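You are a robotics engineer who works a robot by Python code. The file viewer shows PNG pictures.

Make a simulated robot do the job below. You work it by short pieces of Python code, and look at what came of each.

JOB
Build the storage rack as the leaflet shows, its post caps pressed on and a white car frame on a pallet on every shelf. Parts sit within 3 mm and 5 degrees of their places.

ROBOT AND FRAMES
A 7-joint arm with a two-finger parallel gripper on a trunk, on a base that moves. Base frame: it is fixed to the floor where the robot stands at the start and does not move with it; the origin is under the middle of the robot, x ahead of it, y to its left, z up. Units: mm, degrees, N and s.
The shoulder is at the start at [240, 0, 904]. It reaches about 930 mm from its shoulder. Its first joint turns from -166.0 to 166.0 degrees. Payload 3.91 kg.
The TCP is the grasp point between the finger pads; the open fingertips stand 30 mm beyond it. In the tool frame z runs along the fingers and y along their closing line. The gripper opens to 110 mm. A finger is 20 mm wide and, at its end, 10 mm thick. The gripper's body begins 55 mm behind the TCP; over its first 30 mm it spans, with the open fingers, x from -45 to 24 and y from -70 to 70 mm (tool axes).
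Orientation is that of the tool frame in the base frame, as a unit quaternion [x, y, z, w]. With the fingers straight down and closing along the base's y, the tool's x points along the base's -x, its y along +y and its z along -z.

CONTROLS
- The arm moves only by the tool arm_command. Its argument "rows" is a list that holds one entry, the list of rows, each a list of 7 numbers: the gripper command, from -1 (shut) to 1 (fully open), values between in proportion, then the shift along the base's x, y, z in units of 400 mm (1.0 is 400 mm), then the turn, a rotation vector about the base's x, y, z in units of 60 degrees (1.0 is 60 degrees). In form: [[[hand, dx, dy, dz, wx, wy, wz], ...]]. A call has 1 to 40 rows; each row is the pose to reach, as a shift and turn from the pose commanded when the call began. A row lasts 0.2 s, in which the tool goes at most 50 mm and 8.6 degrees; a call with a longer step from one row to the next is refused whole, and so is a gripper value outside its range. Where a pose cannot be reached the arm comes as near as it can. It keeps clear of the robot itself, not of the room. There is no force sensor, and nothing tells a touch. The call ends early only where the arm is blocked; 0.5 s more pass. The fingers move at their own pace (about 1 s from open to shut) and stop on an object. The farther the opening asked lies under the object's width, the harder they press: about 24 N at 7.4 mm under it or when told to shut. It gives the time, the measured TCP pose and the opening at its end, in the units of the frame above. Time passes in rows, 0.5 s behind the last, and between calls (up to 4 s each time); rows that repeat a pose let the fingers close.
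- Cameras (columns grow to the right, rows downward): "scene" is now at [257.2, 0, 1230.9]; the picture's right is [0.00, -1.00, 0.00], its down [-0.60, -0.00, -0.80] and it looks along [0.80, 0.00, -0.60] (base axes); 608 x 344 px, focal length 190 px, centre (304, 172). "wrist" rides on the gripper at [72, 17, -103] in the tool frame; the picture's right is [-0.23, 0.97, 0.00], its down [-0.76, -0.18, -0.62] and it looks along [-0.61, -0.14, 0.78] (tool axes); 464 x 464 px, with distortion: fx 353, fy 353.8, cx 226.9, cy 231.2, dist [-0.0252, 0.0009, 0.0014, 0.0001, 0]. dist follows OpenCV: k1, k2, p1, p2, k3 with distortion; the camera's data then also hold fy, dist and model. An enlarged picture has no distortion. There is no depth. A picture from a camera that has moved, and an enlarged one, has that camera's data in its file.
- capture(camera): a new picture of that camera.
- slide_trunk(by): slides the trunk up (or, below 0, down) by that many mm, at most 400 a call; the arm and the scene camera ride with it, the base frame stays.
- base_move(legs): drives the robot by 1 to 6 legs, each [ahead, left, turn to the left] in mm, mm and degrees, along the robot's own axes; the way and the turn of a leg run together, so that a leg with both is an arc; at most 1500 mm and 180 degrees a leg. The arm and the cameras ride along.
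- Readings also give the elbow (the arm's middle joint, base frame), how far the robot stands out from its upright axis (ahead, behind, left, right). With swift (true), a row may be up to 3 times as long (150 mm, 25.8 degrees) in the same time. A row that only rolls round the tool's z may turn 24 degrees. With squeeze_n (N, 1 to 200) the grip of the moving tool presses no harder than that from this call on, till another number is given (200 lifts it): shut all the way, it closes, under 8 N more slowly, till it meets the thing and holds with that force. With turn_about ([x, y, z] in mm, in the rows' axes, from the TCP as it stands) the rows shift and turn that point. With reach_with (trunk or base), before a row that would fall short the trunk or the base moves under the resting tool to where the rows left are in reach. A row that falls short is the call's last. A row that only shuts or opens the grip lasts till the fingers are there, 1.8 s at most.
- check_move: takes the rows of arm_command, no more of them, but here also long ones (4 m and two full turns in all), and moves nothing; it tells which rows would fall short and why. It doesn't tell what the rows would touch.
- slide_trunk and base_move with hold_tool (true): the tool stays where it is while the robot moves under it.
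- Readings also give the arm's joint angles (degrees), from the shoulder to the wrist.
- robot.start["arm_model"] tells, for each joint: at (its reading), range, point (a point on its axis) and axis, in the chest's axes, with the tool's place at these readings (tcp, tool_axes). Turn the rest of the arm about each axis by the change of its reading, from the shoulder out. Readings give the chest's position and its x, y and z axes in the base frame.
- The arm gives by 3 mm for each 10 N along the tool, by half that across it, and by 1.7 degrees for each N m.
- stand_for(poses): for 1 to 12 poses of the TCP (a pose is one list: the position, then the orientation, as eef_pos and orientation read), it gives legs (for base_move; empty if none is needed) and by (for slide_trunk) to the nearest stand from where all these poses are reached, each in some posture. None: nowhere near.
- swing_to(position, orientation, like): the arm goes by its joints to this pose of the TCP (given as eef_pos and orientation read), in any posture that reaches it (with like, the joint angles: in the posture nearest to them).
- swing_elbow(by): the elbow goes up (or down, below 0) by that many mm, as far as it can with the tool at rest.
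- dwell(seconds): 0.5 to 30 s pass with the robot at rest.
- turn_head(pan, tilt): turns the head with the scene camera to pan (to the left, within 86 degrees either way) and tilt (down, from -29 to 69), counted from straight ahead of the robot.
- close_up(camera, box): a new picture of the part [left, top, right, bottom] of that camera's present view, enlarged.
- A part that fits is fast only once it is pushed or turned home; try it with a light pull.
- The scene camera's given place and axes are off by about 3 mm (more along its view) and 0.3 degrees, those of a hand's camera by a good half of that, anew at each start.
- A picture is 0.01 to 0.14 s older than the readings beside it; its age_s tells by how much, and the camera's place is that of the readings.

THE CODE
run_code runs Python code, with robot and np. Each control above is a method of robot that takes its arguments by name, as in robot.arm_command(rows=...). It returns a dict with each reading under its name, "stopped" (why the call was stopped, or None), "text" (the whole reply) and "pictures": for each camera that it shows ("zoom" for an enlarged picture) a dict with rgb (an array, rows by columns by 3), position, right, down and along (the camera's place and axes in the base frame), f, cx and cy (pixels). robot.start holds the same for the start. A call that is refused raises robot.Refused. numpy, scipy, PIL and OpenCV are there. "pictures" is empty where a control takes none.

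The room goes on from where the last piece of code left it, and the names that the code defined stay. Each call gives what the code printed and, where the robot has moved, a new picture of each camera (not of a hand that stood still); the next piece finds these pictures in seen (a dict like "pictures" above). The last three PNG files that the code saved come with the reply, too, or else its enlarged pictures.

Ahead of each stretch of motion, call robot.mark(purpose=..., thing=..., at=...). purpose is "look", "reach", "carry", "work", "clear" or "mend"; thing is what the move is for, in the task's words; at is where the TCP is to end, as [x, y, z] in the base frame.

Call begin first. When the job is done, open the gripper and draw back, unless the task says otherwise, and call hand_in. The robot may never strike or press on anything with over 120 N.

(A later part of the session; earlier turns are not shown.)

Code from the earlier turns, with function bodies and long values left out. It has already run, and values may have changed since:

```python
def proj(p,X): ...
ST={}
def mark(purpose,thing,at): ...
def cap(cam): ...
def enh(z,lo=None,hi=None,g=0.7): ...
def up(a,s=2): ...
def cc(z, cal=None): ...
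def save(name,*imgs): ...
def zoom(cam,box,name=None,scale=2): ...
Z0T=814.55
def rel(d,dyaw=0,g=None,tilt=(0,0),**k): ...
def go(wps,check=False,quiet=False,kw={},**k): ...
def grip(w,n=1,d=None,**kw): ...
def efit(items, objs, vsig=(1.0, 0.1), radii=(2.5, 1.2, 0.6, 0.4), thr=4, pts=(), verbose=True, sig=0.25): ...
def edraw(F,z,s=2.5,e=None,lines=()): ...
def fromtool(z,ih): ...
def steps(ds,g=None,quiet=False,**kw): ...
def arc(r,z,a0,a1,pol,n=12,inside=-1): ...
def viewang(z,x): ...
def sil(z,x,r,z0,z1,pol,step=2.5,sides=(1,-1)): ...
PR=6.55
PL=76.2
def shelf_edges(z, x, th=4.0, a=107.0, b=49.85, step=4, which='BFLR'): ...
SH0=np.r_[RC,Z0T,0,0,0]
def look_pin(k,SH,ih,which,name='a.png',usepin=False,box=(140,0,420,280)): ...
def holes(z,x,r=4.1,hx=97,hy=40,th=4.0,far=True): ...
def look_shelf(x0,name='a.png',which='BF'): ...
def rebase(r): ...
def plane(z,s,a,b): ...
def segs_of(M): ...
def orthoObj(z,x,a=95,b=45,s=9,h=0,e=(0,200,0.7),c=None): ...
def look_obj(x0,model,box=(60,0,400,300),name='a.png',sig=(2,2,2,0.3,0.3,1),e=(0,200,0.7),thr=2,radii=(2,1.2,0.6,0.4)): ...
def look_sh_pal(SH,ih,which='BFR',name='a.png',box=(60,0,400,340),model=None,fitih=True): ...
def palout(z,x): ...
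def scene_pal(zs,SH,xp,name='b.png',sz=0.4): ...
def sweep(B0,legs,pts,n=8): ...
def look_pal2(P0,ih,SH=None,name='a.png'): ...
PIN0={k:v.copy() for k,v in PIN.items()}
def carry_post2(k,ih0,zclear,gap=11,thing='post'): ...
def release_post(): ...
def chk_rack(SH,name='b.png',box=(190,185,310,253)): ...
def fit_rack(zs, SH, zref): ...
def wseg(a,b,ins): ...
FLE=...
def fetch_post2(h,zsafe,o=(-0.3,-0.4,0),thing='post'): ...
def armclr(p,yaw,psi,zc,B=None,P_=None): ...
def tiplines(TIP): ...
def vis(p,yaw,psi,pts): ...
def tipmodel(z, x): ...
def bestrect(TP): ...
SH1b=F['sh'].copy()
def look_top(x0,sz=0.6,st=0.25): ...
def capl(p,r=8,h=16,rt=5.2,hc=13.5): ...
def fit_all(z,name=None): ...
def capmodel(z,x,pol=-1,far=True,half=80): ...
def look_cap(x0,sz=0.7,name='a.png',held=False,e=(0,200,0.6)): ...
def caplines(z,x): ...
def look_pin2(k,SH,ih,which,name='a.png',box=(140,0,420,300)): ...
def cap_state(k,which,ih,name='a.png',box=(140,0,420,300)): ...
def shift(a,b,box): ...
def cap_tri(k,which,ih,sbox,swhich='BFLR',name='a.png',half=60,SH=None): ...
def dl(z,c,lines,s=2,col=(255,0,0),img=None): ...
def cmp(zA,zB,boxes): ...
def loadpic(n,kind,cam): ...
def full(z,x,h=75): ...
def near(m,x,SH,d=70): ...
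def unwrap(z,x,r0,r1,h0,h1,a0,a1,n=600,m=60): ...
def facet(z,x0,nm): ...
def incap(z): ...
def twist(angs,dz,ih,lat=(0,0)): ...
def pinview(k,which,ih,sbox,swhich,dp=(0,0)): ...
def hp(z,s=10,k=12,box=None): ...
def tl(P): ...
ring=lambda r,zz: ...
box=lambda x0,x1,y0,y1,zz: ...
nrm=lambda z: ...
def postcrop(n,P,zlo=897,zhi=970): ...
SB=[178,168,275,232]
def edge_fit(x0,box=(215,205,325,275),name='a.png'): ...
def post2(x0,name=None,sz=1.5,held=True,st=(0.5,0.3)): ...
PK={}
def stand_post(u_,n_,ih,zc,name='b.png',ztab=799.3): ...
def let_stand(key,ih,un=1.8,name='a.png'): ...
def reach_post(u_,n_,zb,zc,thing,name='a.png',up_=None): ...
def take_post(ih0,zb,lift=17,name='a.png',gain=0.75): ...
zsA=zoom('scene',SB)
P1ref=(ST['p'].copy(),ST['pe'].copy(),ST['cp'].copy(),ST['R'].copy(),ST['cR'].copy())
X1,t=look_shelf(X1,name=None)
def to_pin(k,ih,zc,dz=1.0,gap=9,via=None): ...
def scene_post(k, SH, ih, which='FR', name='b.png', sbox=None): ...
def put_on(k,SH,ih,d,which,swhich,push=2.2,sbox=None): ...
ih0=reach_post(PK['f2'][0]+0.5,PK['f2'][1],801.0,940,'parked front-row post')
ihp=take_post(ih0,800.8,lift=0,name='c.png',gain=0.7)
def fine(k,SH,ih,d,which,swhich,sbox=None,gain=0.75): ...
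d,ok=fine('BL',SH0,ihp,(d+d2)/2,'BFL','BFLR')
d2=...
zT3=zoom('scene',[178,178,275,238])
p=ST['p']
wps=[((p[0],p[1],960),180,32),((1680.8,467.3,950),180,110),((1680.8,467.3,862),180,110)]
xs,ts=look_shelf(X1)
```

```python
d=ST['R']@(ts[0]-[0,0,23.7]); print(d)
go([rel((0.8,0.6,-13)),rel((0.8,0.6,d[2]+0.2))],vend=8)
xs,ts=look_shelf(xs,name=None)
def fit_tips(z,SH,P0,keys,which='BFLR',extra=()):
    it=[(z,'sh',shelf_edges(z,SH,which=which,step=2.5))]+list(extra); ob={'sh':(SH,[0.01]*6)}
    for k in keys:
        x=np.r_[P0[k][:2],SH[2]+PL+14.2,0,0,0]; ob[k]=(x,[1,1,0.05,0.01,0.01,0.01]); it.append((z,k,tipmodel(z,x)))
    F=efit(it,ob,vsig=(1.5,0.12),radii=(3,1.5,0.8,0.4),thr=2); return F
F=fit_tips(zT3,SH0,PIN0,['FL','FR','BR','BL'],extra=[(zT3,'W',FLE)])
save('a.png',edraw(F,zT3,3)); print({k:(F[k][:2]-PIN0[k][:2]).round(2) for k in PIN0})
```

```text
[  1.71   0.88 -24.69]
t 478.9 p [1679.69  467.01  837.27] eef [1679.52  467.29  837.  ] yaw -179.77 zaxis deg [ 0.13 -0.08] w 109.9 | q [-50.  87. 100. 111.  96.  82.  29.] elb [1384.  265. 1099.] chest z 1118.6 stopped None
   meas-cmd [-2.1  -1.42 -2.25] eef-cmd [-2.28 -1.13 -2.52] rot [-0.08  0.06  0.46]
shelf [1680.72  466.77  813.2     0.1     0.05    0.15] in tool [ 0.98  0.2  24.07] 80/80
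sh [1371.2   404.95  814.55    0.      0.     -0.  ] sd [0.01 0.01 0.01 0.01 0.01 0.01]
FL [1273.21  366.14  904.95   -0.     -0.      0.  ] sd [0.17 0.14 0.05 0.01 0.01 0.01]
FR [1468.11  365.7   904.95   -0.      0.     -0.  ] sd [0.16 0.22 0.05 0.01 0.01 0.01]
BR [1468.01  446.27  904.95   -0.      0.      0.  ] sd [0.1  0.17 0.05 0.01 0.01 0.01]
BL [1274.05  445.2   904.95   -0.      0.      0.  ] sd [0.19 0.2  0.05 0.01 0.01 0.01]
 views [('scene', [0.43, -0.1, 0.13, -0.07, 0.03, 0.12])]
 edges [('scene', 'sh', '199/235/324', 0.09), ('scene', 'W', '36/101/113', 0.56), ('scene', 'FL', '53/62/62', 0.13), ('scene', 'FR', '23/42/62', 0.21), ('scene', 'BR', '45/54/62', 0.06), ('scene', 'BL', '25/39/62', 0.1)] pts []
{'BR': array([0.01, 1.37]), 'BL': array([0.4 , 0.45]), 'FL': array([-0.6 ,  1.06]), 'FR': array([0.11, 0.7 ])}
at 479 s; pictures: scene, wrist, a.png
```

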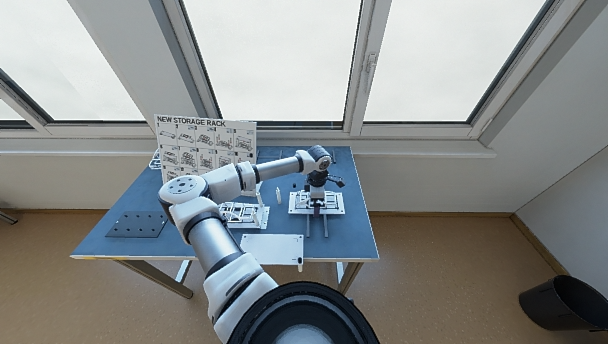

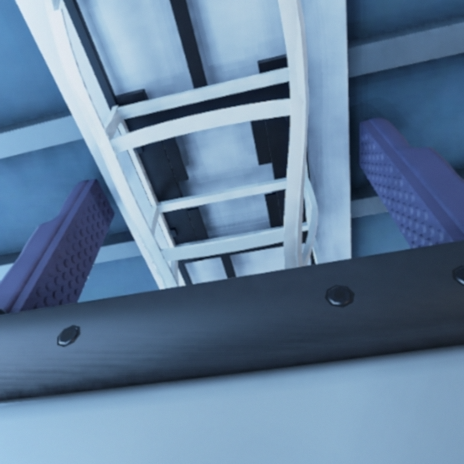

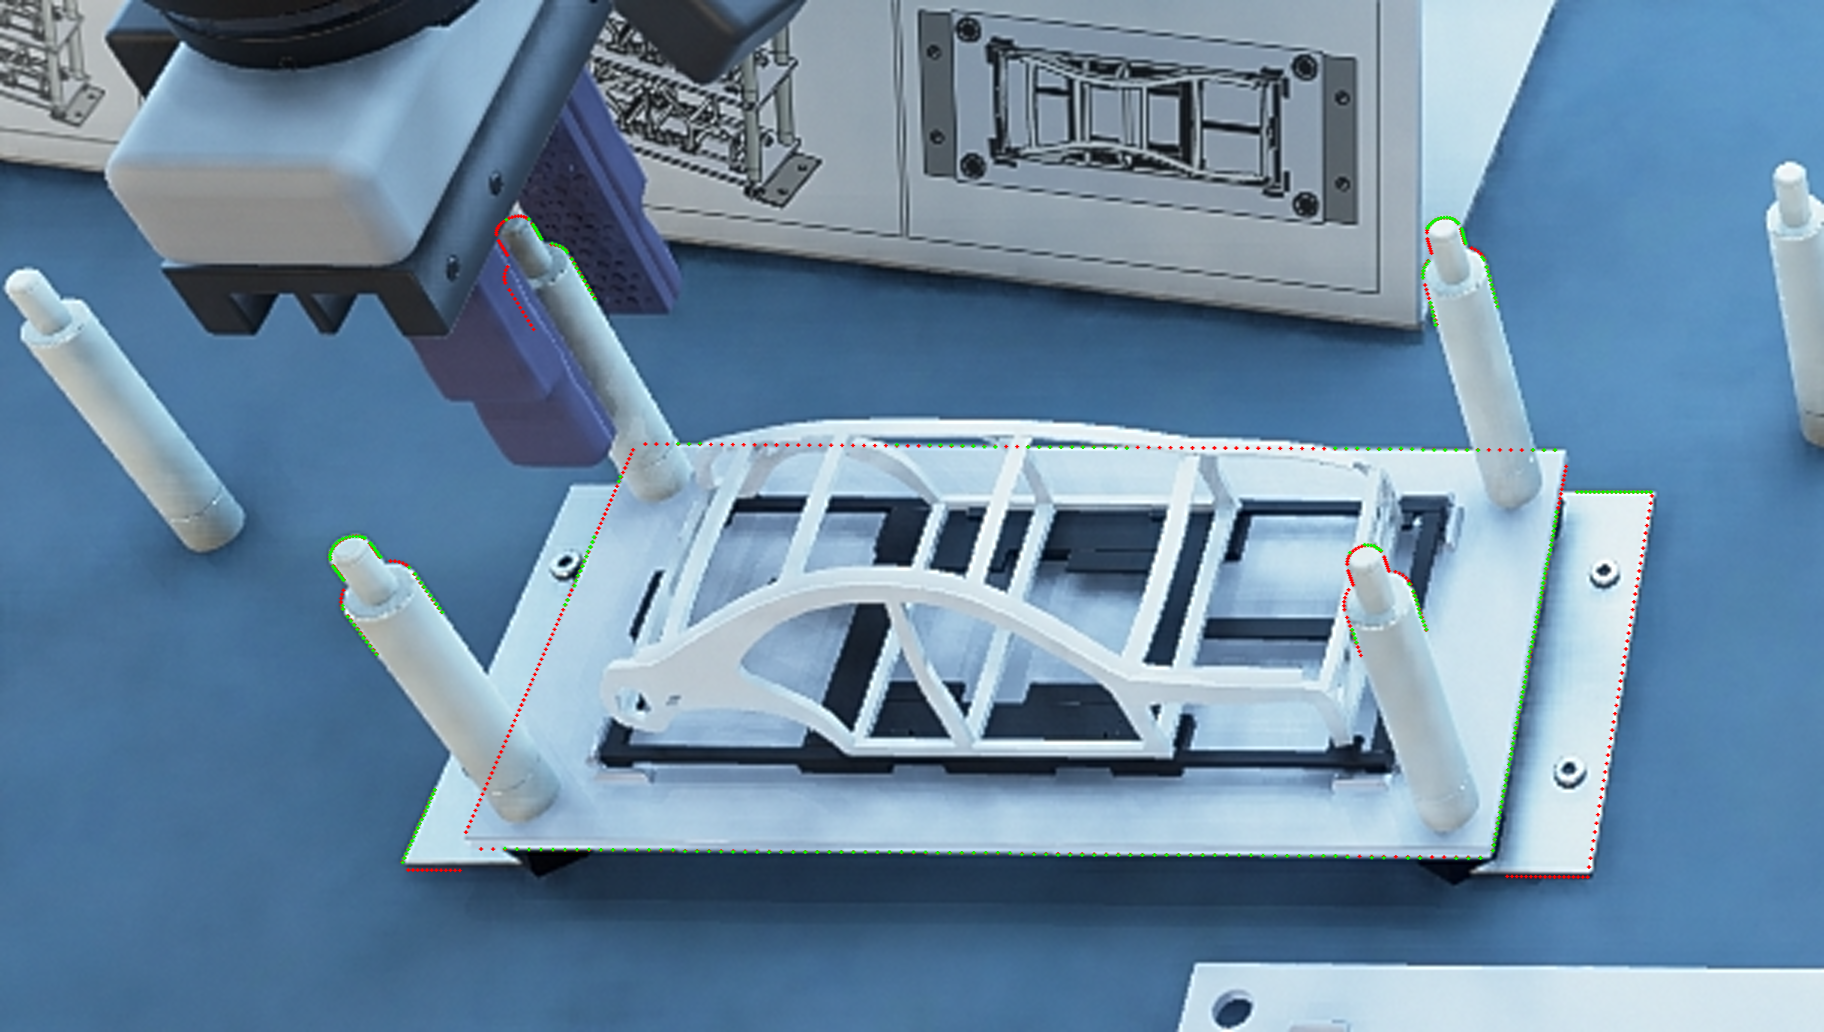

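```python
grip(90)
xs,ih1=look_shelf(xs,name=None)
p=ST['p']; tg=np.array([1370.6,404.9,896.5+14.3+8])-ST['R']@ih1[0]; print(tg,P1ref[0],P1ref[1])
mark('mend','middle shelf with its pallet and car frame',tg-[0,0,22])
wps=[((p[0],p[1],962),180.1,90),((tg[0],tg[1],966),180.1,90),(tg,180.1,90)]
go(wps,rad=[22,14],v=36,acc=0.33,vend=5,check=True)
xs,ih1b=look_shelf(fromtool(cap('wrist'),ih1),name=None)
zs=zoom('scene',SB); save('b.png',up(zs['rgb'],2))
```

```text
grip 90 -> 99.3 None [1679.63  466.97  837.35]
shelf [1680.73  466.94  813.13    0.1     0.04    0.16] in tool [ 1.04  0.   24.22] 81/81
[1369.5   404.93  943.02] [1370.04  404.58  920.17] [1370.34  404.05  921.  ]
t 483.6 p [1370.4   405.35  942.94] eef [1371.08  404.75  944.2 ] yaw -179.86 zaxis deg [ 0.07 -0.12] w 99.3 | q [-87.  92.  87. 108.  88.  92.  70.] elb [1284.   56. 1136.] chest z 1124.2 stopped None
   meas-cmd [-1.26 -1.03 -2.25] eef-cmd [-0.58 -1.63 -0.99] rot [-0.19 -0.02  0.5 ]
shelf [1371.49  405.33  918.68    0.05    0.11    0.05] in tool [ 1.06 -0.03 24.27] 80/81
at 484 s; pictures: scene, wrist, b.png
```

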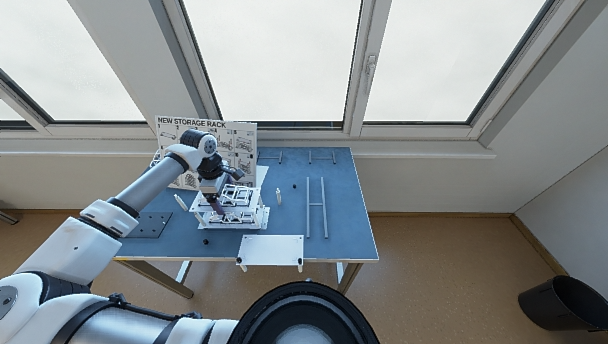

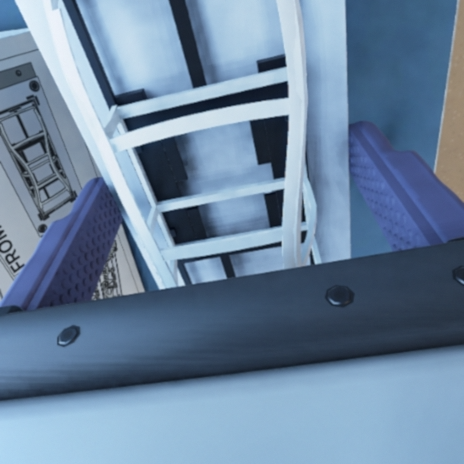

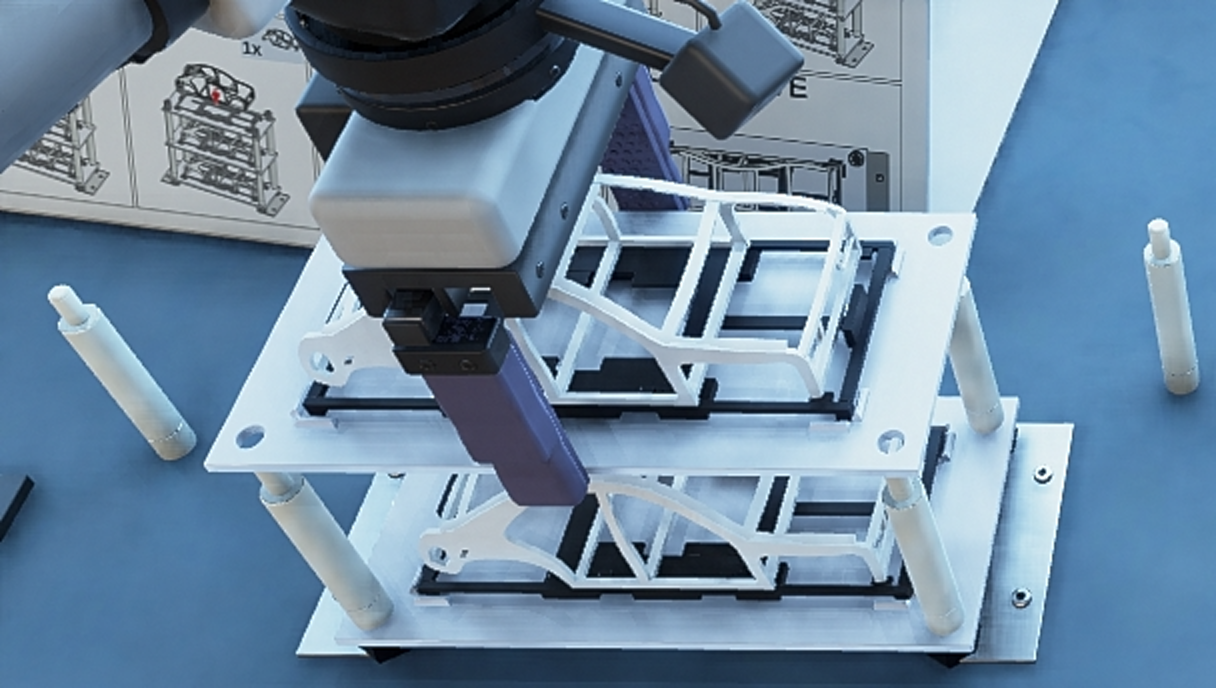

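```python
def shoulder_model(z,x,sides=(1,-1),pin=True):   # origin: middle of the shoulder
    a,_=viewang(z,x)
    m=sil(z,x,PR,-28,-1.5,0,1.2,sides)+arc(PR-0.25,0,a-70,a+70,0,14)
    if pin: m+=sil(z,x,3.5,1,6,0,0.8,sides)+arc(3.5,0,a-70,a+70,0,10)
    return m
HOL={'BL':(-97,40),'FL':(-97,-40),'BR':(97,40),'FR':(97,-40)}
def look_mid(zsh,x0,keys=('FL','FR'),z=None,name='a.png'):
    z=z or zoom('scene',[182,184,276,236]); x0=np.array(x0,float); x0[2]=zsh
    it=[(z,'b',shelf_edges(z,SH0,which='FR',step=2.5)),(z,'sh',shelf_edges(z,x0,step=2.5)+holes(z,x0,r=3.95))]
    ob={'b':(SH0,[0.01]*6),'sh':(x0,[2,2,0.05,0.05,0.1,0.4])}
    for k in keys:
        x=np.r_[PIN0[k][:2],Z0T+PL,0,0,0]; ob[k]=(x,[0.8,0.8,0.05,0.01,0.01,0.01]); it.append((z,k,shoulder_model(z,x,sides=(1,-1) if k[0]=='F' else (1,),pin=k[0]=='F')))
    F=efit(it,ob,vsig=(1.2,0.1),radii=(3,1.5,0.8,0.4),thr=2)
    print('post-hole',{k:(F[k][:2]-F['_tw']('sh',[[*HOL[k],0]])[0][:2]).round(2).tolist() for k in keys})
    if name: save(name,edraw(F,z,3))
    return F,z
zref=(P1ref[0][2]+P1ref[1][2])/2-23.63
dz=(ST['p'][2]+ST['pe'][2])/2-ih1b[0][2]-zref; print(dz)
F,z=look_mid(894.75+dz,xs)
F0,z0=look_mid(894.75,SH1b,keys=(),z=zsA,name='c.png')
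```

```text
22.348898212407676
b [1371.2   404.95  814.55    0.      0.      0.  ] sd [0.01 0.01 0.01 0.01 0.01 0.01]
sh [1372.19  406.36  917.1     0.05    0.04    0.05] sd [0.1  0.11 0.05 0.04 0.06 0.05]
FL [1274.18  365.57  890.75    0.     -0.     -0.  ] sd [0.15 0.13 0.05 0.01 0.01 0.01]
FR [1467.82  365.91  890.75   -0.      0.     -0.  ] sd [0.12 0.16 0.05 0.01 0.01 0.01]
 views [('scene', [-0.33, 0.18, 1.26, -0.05, 0.06, 0.09])]
 edges [('scene', 'b', '152/161/162', 0.07), ('scene', 'sh', '243/265/360', 0.06), ('scene', 'FL', '60/73/80', 0.06), ('scene', 'FR', '39/68/80', 0.15)] pts []
post-hole {'FL': [-1.04, -0.71], 'FR': [-1.41, -0.53]}
b [1371.2   404.95  814.55    0.      0.      0.  ] sd [0.01 0.01 0.01 0.01 0.01 0.01]
sh [1370.81  405.34  894.75    0.08   -0.11   -0.04] sd [0.09 0.1  0.05 0.04 0.07 0.06]
 views [('scene', [-0.56, -0.08, 0.86, -0.07, 0.09, 0.08])]
 edges [('scene', 'b', '156/160/162', 0.07), ('scene', 'sh', '215/306/360', 0.13)] pts []
post-hole {}
at 484 s; pictures: a.png, c.png
```

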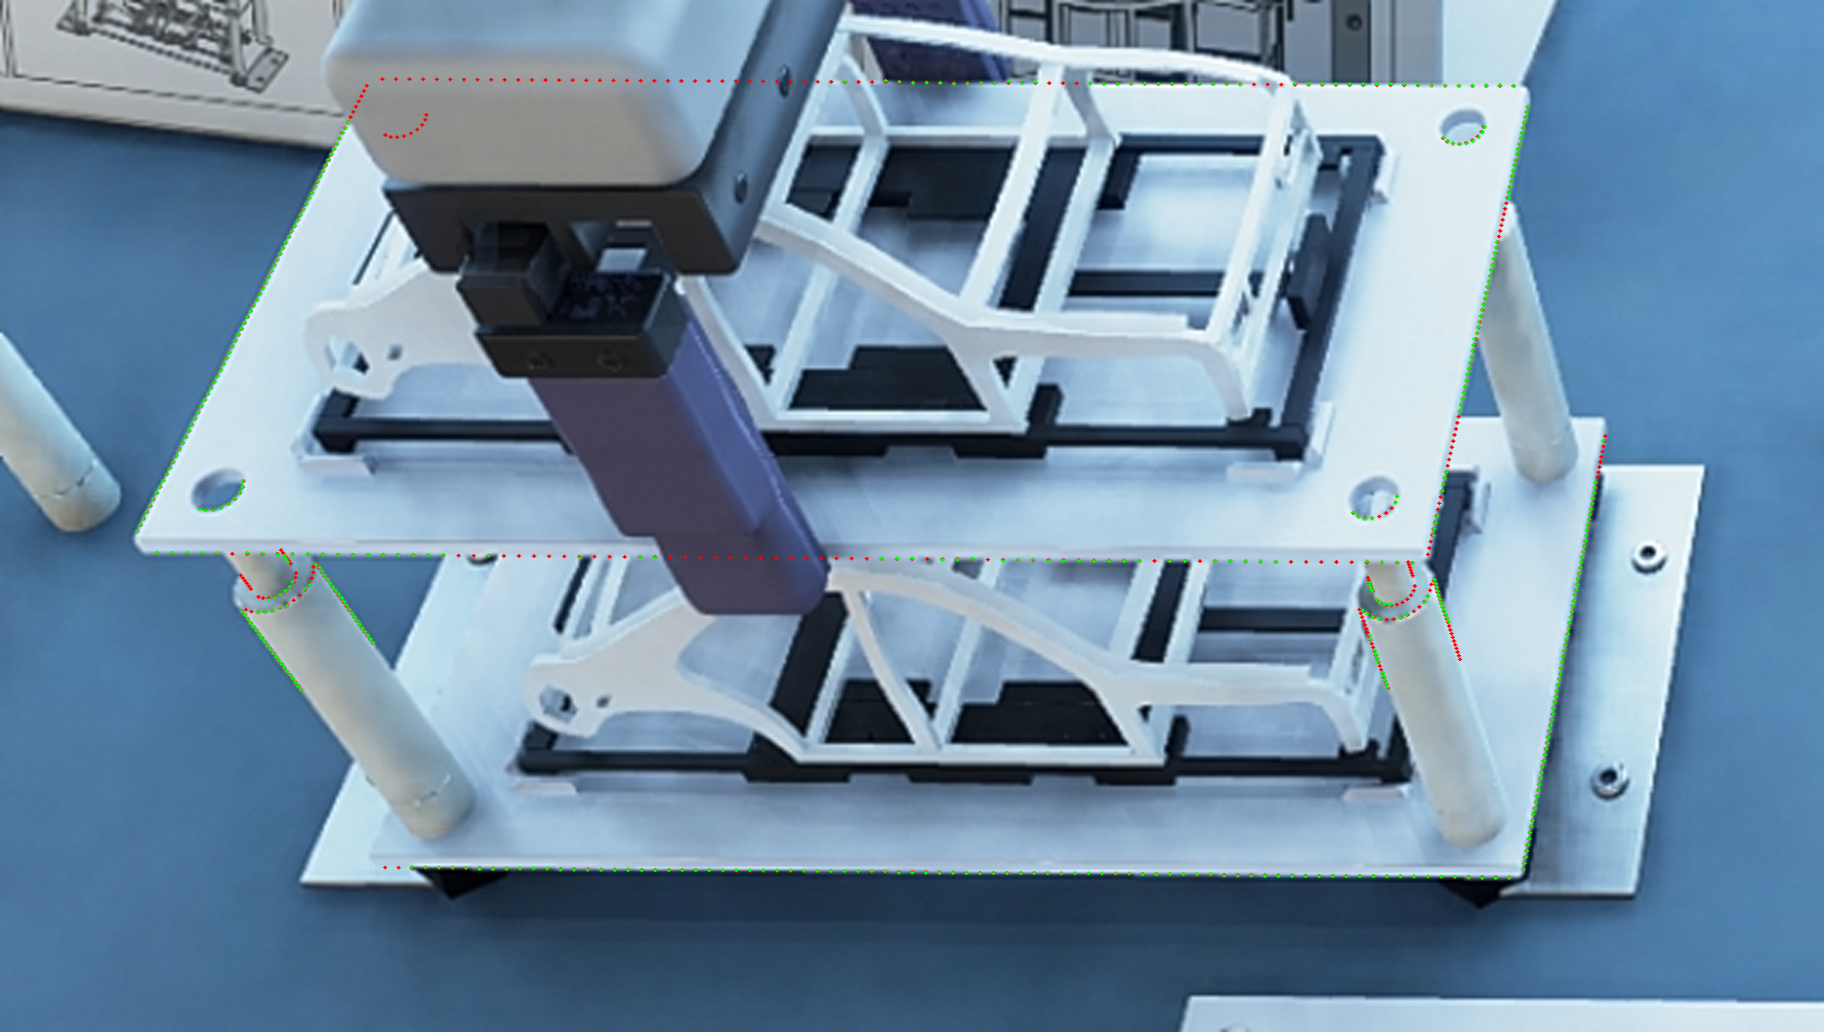

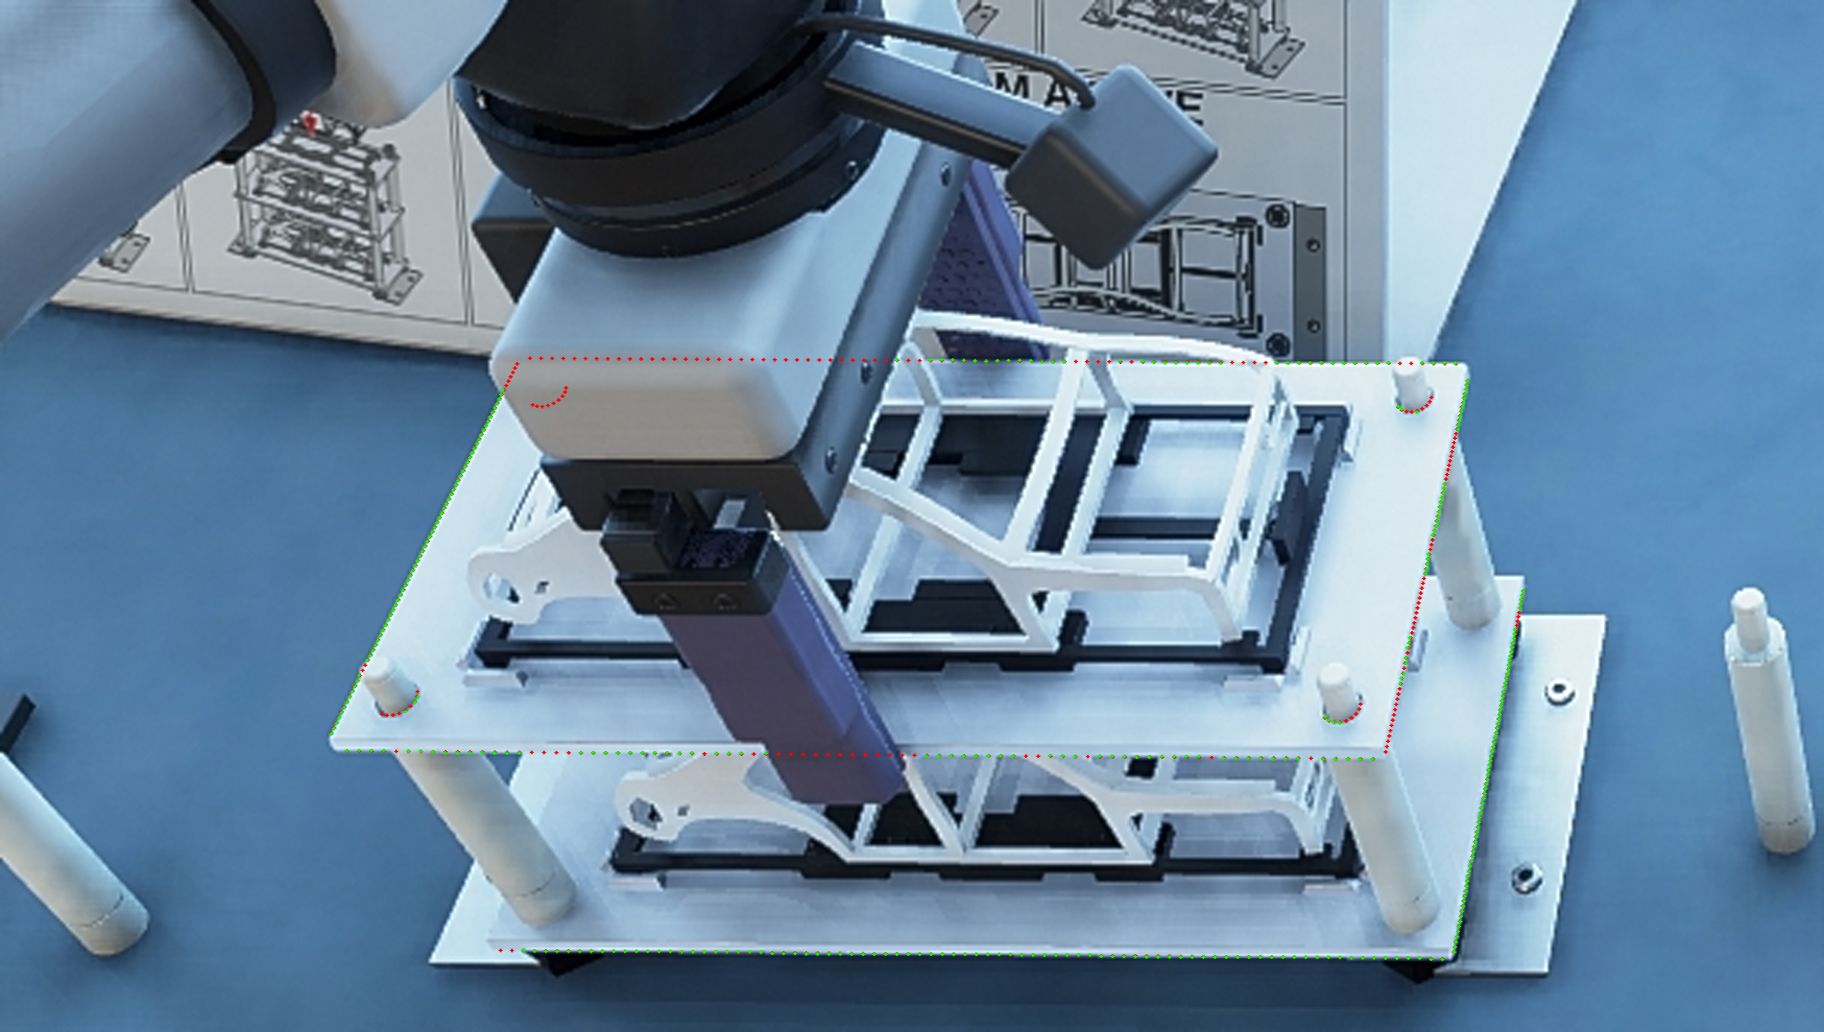

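```python
steps([(-1.0,-0.5,-3),(-1.0,-0.5,-5.5)])
dz=(ST['p'][2]+ST['pe'][2])/2-ih1b[0][2]-zref; print(dz)
F,z=look_mid(894.75+dz,F['sh']+[-1,-0.5,0,0,0,0])
```

```text
t 484.3 p [1369.66  405.36  938.15] eef [1370.81  404.23  937.8 ] yaw -179.83 zaxis deg [ 0.21 -0.13] w 99.3 | q [-87.  91.  88. 108.  88.  92.  70.] elb [1281.   56. 1131.] chest z 1124.2 stopped None
   meas-cmd [-1.   -0.52 -1.54] eef-cmd [ 0.15 -1.65 -1.89] rot [-0.2  -0.16  0.53]
16.754527596903245
b [1371.2   404.95  814.55    0.      0.      0.  ] sd [0.01 0.01 0.01 0.01 0.01 0.01]
sh [1372.49  405.1   911.5     0.07   -0.      0.01] sd [0.09 0.1  0.05 0.04 0.06 0.05]
FL [1273.86  365.68  890.75    0.     -0.     -0.  ] sd [0.15 0.13 0.05 0.01 0.01 0.01]
FR [1467.94  365.74  890.75   -0.      0.     -0.  ] sd [0.12 0.16 0.05 0.01 0.01 0.01]
 views [('scene', [-0.26, -0.3, 0.44, -0.07, 0.07, 0.07])]
 edges [('scene', 'b', '152/160/162', 0.07), ('scene', 'sh', '244/264/360', 0.05), ('scene', 'FL', '50/57/80', 0.06), ('scene', 'FR', '41/66/80', 0.16)] pts []
post-hole {'FL': [-1.65, 0.6], 'FR': [-1.57, 0.62]}
at 484 s; pictures: scene, wrist, a.png
```

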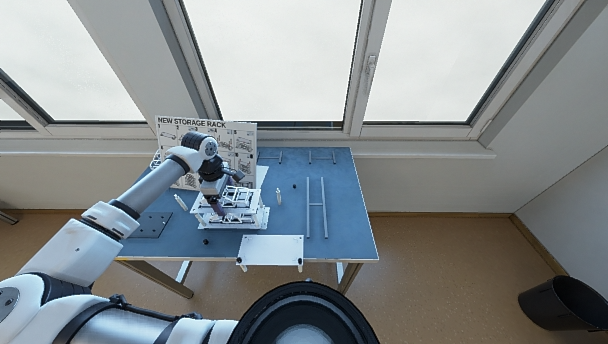

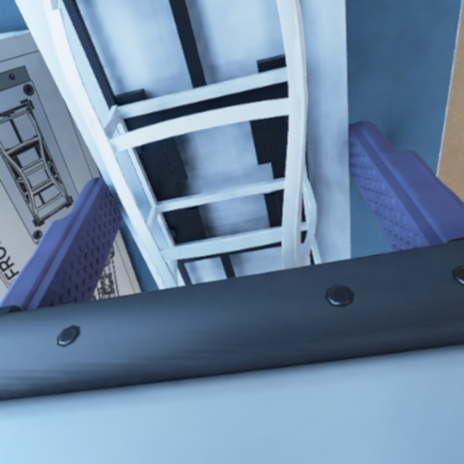

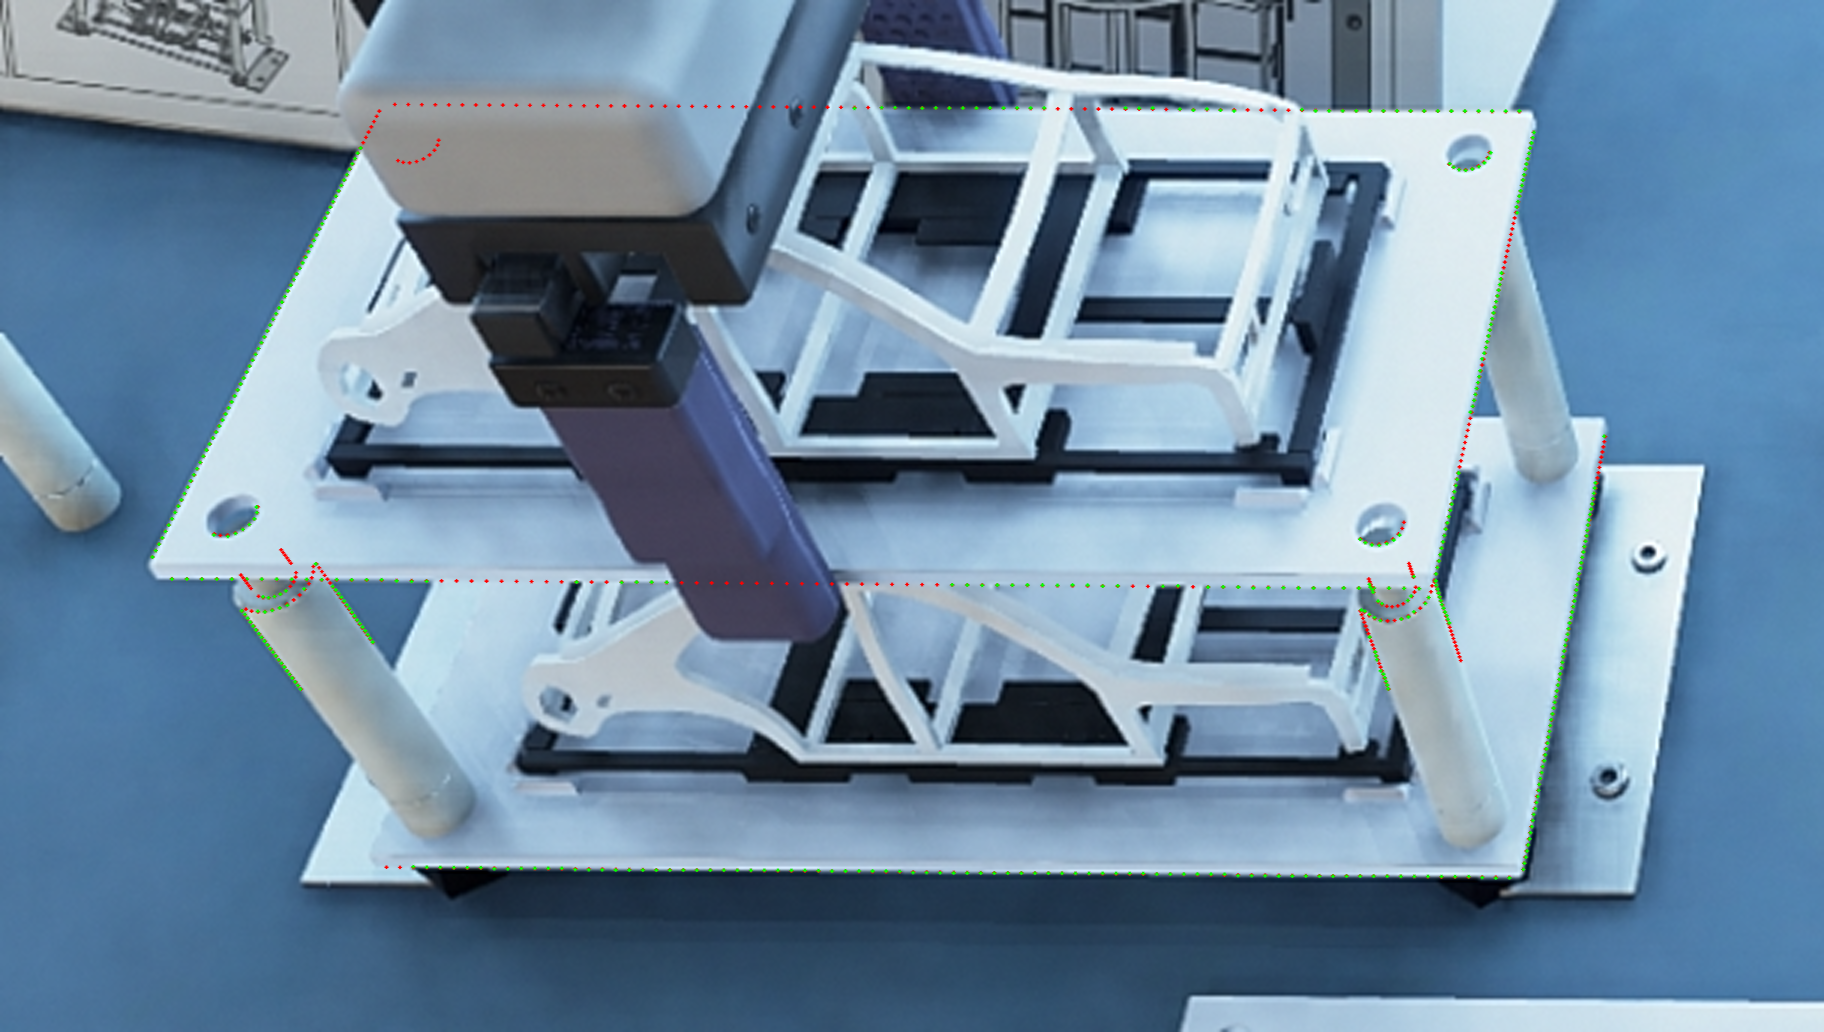

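```python
steps([(-1.3,0.1,-0.8)])
dz=(ST['p'][2]+ST['pe'][2])/2-ih1b[0][2]-zref; print(dz)
F,z=look_mid(894.75+dz,F['sh']+[-1,0,0,0,0,0],name=None)
def corners(Ps,h=9,s=1):
    c=cc(cap('scene')); ims=[]
    for P in Ps:
        u=proj(c,np.array([P],float))[0]; zz=zoom('scene',[u[0]-h*1.77,u[1]-h,u[0]+h*1.77,u[1]+h]); ims.append(enh(zz,90,255,1.5)[:,132:476])
    return up(np.hstack(ims),s)
save('a.png',corners([(1274,365,903),(1468,365,903),(1468,445,903)],h=6,s=1.5))
```

```text
t 484.8 p [1367.55  405.64  936.36] eef [1367.24  403.52  937.7 ] yaw -179.91 zaxis deg [ 0.13 -0.12] w 99.3 | q [-88.  91.  88. 108.  88.  92.  70.] elb [1283.   54. 1132.] chest z 1124.2 stopped None
   meas-cmd [-1.81 -0.34 -2.54] eef-cmd [-2.12 -2.46 -1.19] rot [-0.19 -0.08  0.45]
15.806254778666357
b [1371.2   404.95  814.55    0.      0.      0.  ] sd [0.01 0.01 0.01 0.01 0.01 0.01]
sh [1370.42  405.48  910.56    0.08   -0.01    0.  ] sd [0.09 0.11 0.05 0.04 0.06 0.05]
FL [1273.97  365.69  890.75    0.     -0.     -0.  ] sd [0.17 0.15 0.05 0.01 0.01 0.01]
FR [1468.01  365.61  890.75   -0.      0.      0.  ] sd [0.13 0.17 0.05 0.01 0.01 0.01]
 views [('scene', [-0.53, 0.12, 0.92, -0.05, 0.08, 0.07])]
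 edges [('scene', 'b', '153/160/162', 0.08), ('scene', 'sh', '240/261/360', 0.06), ('scene', 'FL', '44/57/80', 0.09), ('scene', 'FR', '34/60/80', 0.15)] pts []
post-hole {'FL': [0.55, 0.22], 'FR': [0.6, 0.14]}
at 485 s; pictures: scene, wrist, a.png
```

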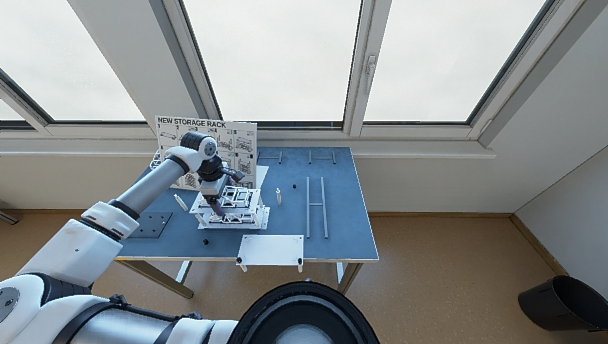

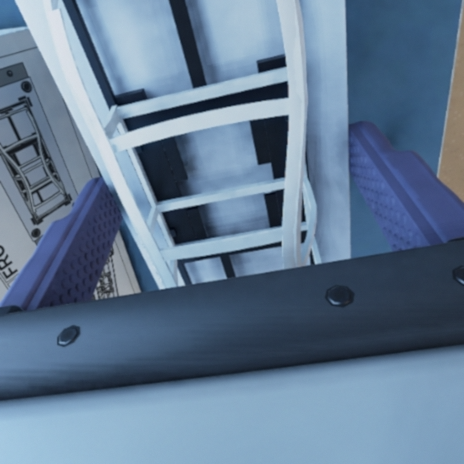

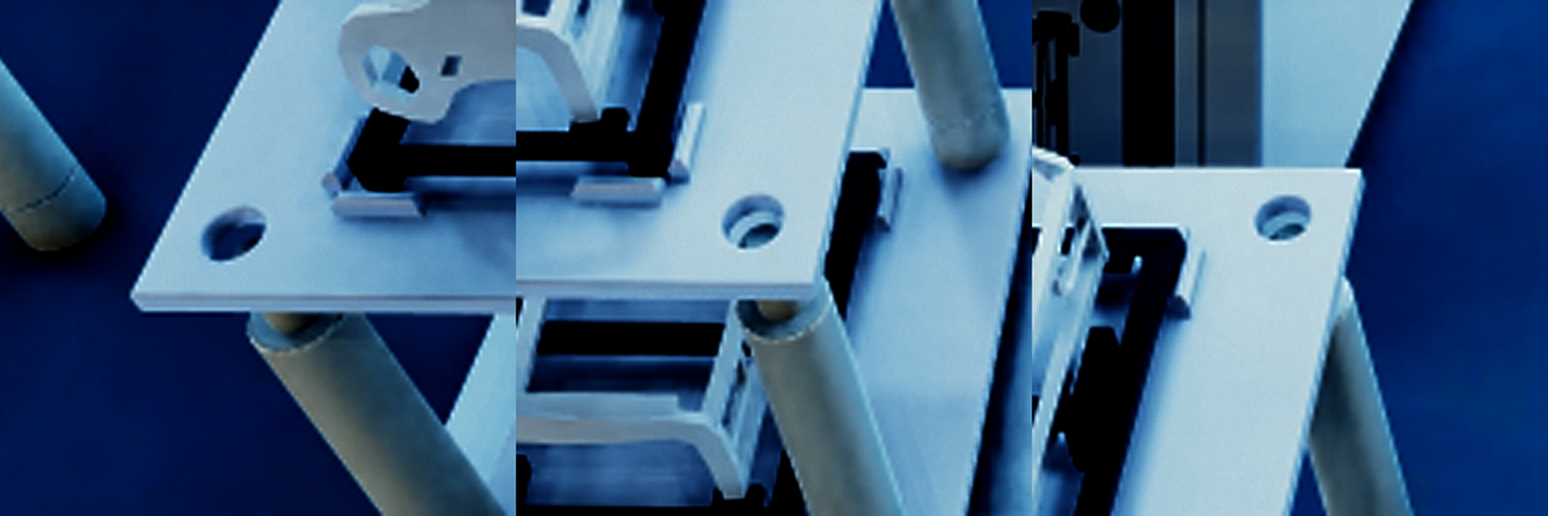

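```python
steps([(0.3,0,-2),(0.3,0,-4),(0.3,0,-6.5)])
dz=(ST['p'][2]+ST['pe'][2])/2-ih1b[0][2]-zref; print(dz)
xs,ih1c=look_shelf(fromtool(cap('wrist'),ih1b),name=None)
F,z=look_mid(894.75+dz,F['sh'],keys=(),name=None)
save('a.png',corners([(1274,365,903),(1468,365,903),(1468,445,903)],h=6,s=1.5))
```

```text
t 485.8 p [1369.5   404.38  930.77] eef [1369.15  404.25  931.  ] yaw -179.81 zaxis deg [ 0.06 -0.04] w 99.3 | q [-87.  91.  89. 108.  89.  91.  70.] elb [1282.   53. 1131.] chest z 1124.2 stopped None
   meas-cmd [-0.16 -1.6  -1.63] eef-cmd [-0.51 -1.73 -1.39] rot [-0.11 -0.02  0.55]
9.661088030689712
shelf [1370.59  404.4   906.49    0.12    0.1     0.11] in tool [ 1.07 -0.03 24.28] 80/81
b [1371.2   404.95  814.55    0.      0.      0.  ] sd [0.01 0.01 0.01 0.01 0.01 0.01]
sh [1370.7   405.81  904.41    0.09    0.03   -0.01] sd [0.09 0.1  0.05 0.04 0.06 0.05]
 views [('scene', [-0.85, -0.07, 0.99, -0.07, 0.09, 0.06])]
 edges [('scene', 'b', '153/161/162', 0.07), ('scene', 'sh', '254/287/360', 0.07)] pts []
post-hole {}
at 486 s; pictures: scene, wrist, a.png
```

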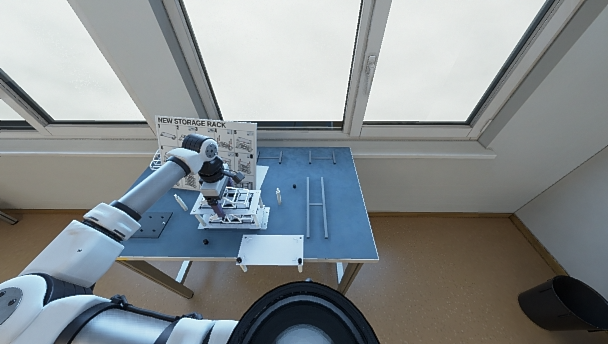

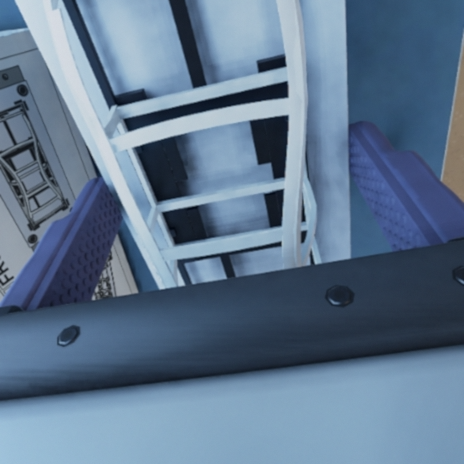

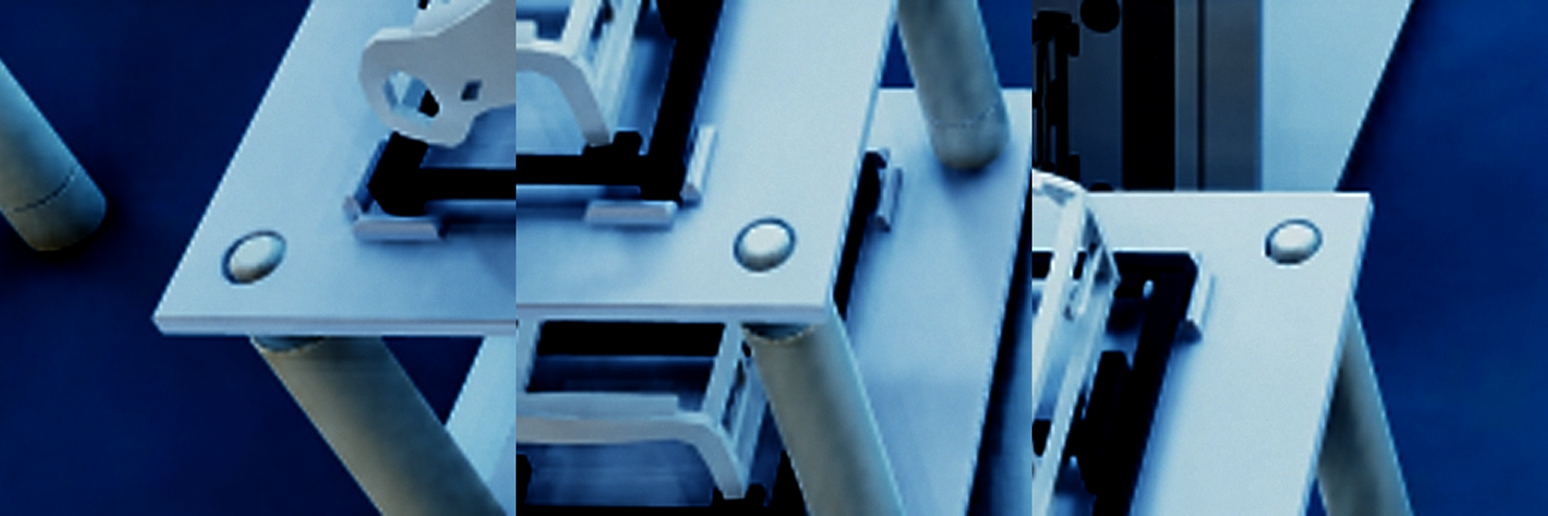

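```python
steps([(0,0,-4),(0,0,-8),(0,0,-11.2)])
dz=(ST['p'][2]+ST['pe'][2])/2-ih1b[0][2]-zref; print(dz)
xs,ih1c=look_shelf(fromtool(cap('wrist'),ih1b),name=None)
zs=zoom('scene',SB); save('b.png',up(zs['rgb'],2))
```

```text
t 486.9 p [1369.08  406.26  919.94] eef [1369.18  405.33  920.9 ] yaw -179.88 zaxis deg [ 0.13 -0.17] w 99.3 | q [-87.  90.  90. 108.  90.  90.  70.] elb [1278.   56. 1127.] chest z 1124.3 stopped None
   meas-cmd [-0.58  0.28 -1.25] eef-cmd [-0.48 -0.65 -0.29] rot [-0.24 -0.08  0.48]
-0.7993548019096579
shelf [1370.22  406.22  895.69   -0.      0.01    0.04] in tool [ 1.09 -0.03 24.26] 77/79
at 487 s; pictures: scene, wrist, b.png
```

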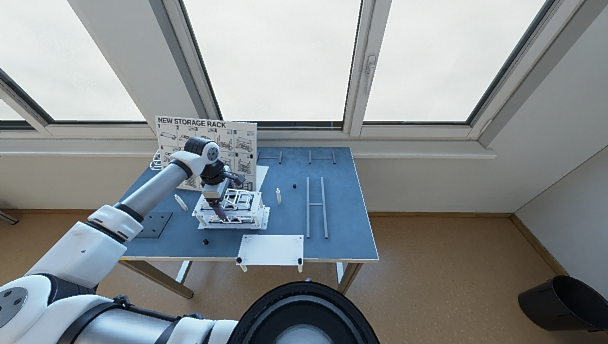

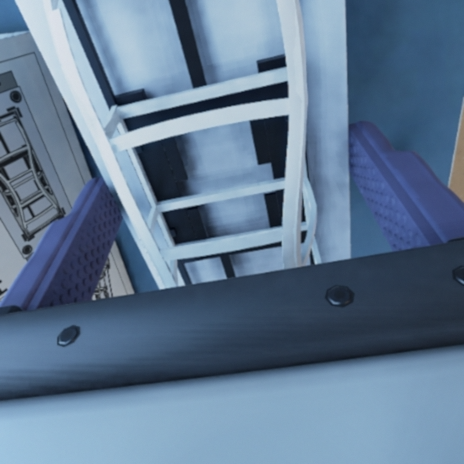

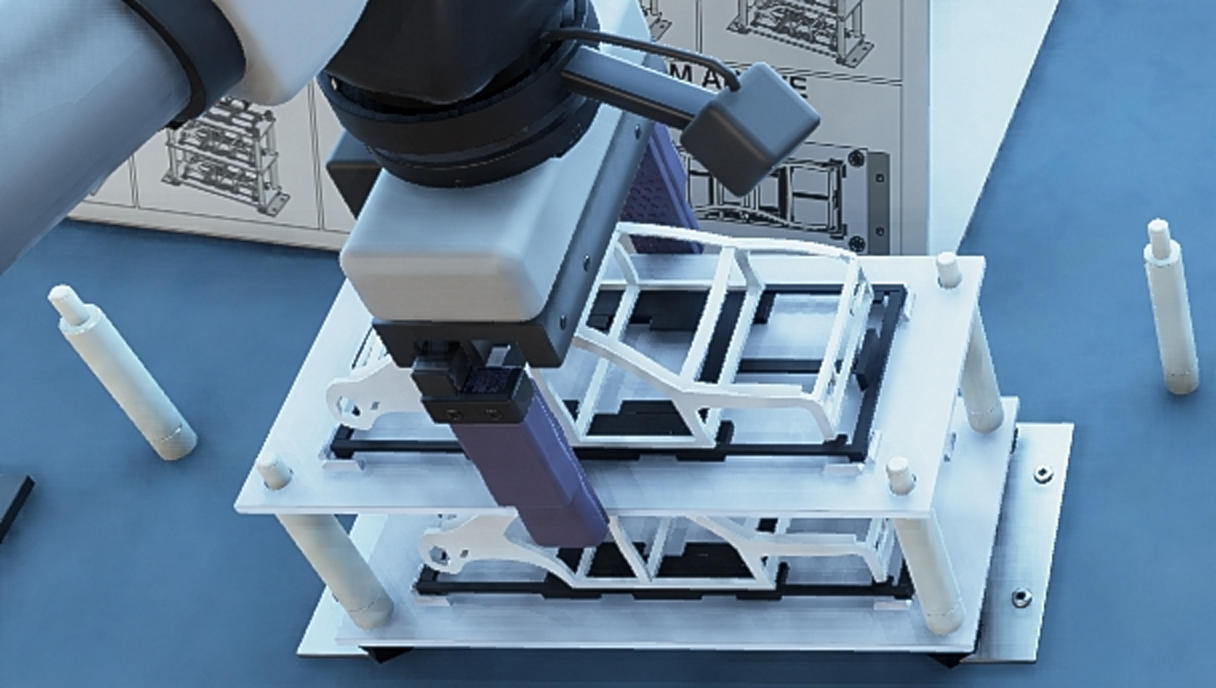

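```python
mark('clear','middle shelf',ST['p']+[0,0,80]); grip(110)
xs,t=look_shelf(xs,name=None)
p=ST['p']; u_,n_,zb=PK['b1'][0]+0.8,PK['b1'][1]+0.5,800.2
mark('mend','parked back-row post',(u_,n_,zb+74.5))
wps=[((p[0],p[1],985),180,110),((p[0]+10,p[1]+4,1006),180,104),((u_,n_,1000),180,34),((u_,n_,zb+75),180,30)]
go(wps,rad=[8,10,30],vend=8,check=True)
x0=np.array([u_,n_,ST['p'][2]-((ST['p'][2]+ST['pe'][2])/2-zb),0,0,0])
ih0=post2(x0,'a.png',sz=0.3,held=False)
zs=zoom('scene',SB); save('b.png',up(zs['rgb'],2))
```

```text
grip 110 -> 110.0 None [1368.31  405.53  917.91]
shelf [1370.17  405.21  895.79   -0.      0.06    0.06] in tool [ 1.82  0.31 22.13] 79/79
t 490.8 p [1535.43  474.67  877.45] eef [1536.26  474.43  877.8 ] yaw 180.00 zaxis deg [-0.15 -0.02] w 31.0 | q [-66.  90.  96. 108.  92.  85.  48.] elb [1323.  183. 1115.] chest z 1118.9 stopped None
   meas-cmd [-1.44 -0.58 -1.03] eef-cmd [-0.62 -0.82 -0.68] rot [-0.15  0.1   0.48]
post [1534.71  475.19  799.92    0.13   -0.24   -0.  ] inl 74 78 bottom in tool [-0.51 -0.55 77.53]
at 491 s; pictures: scene, wrist, a.png, b.png
```

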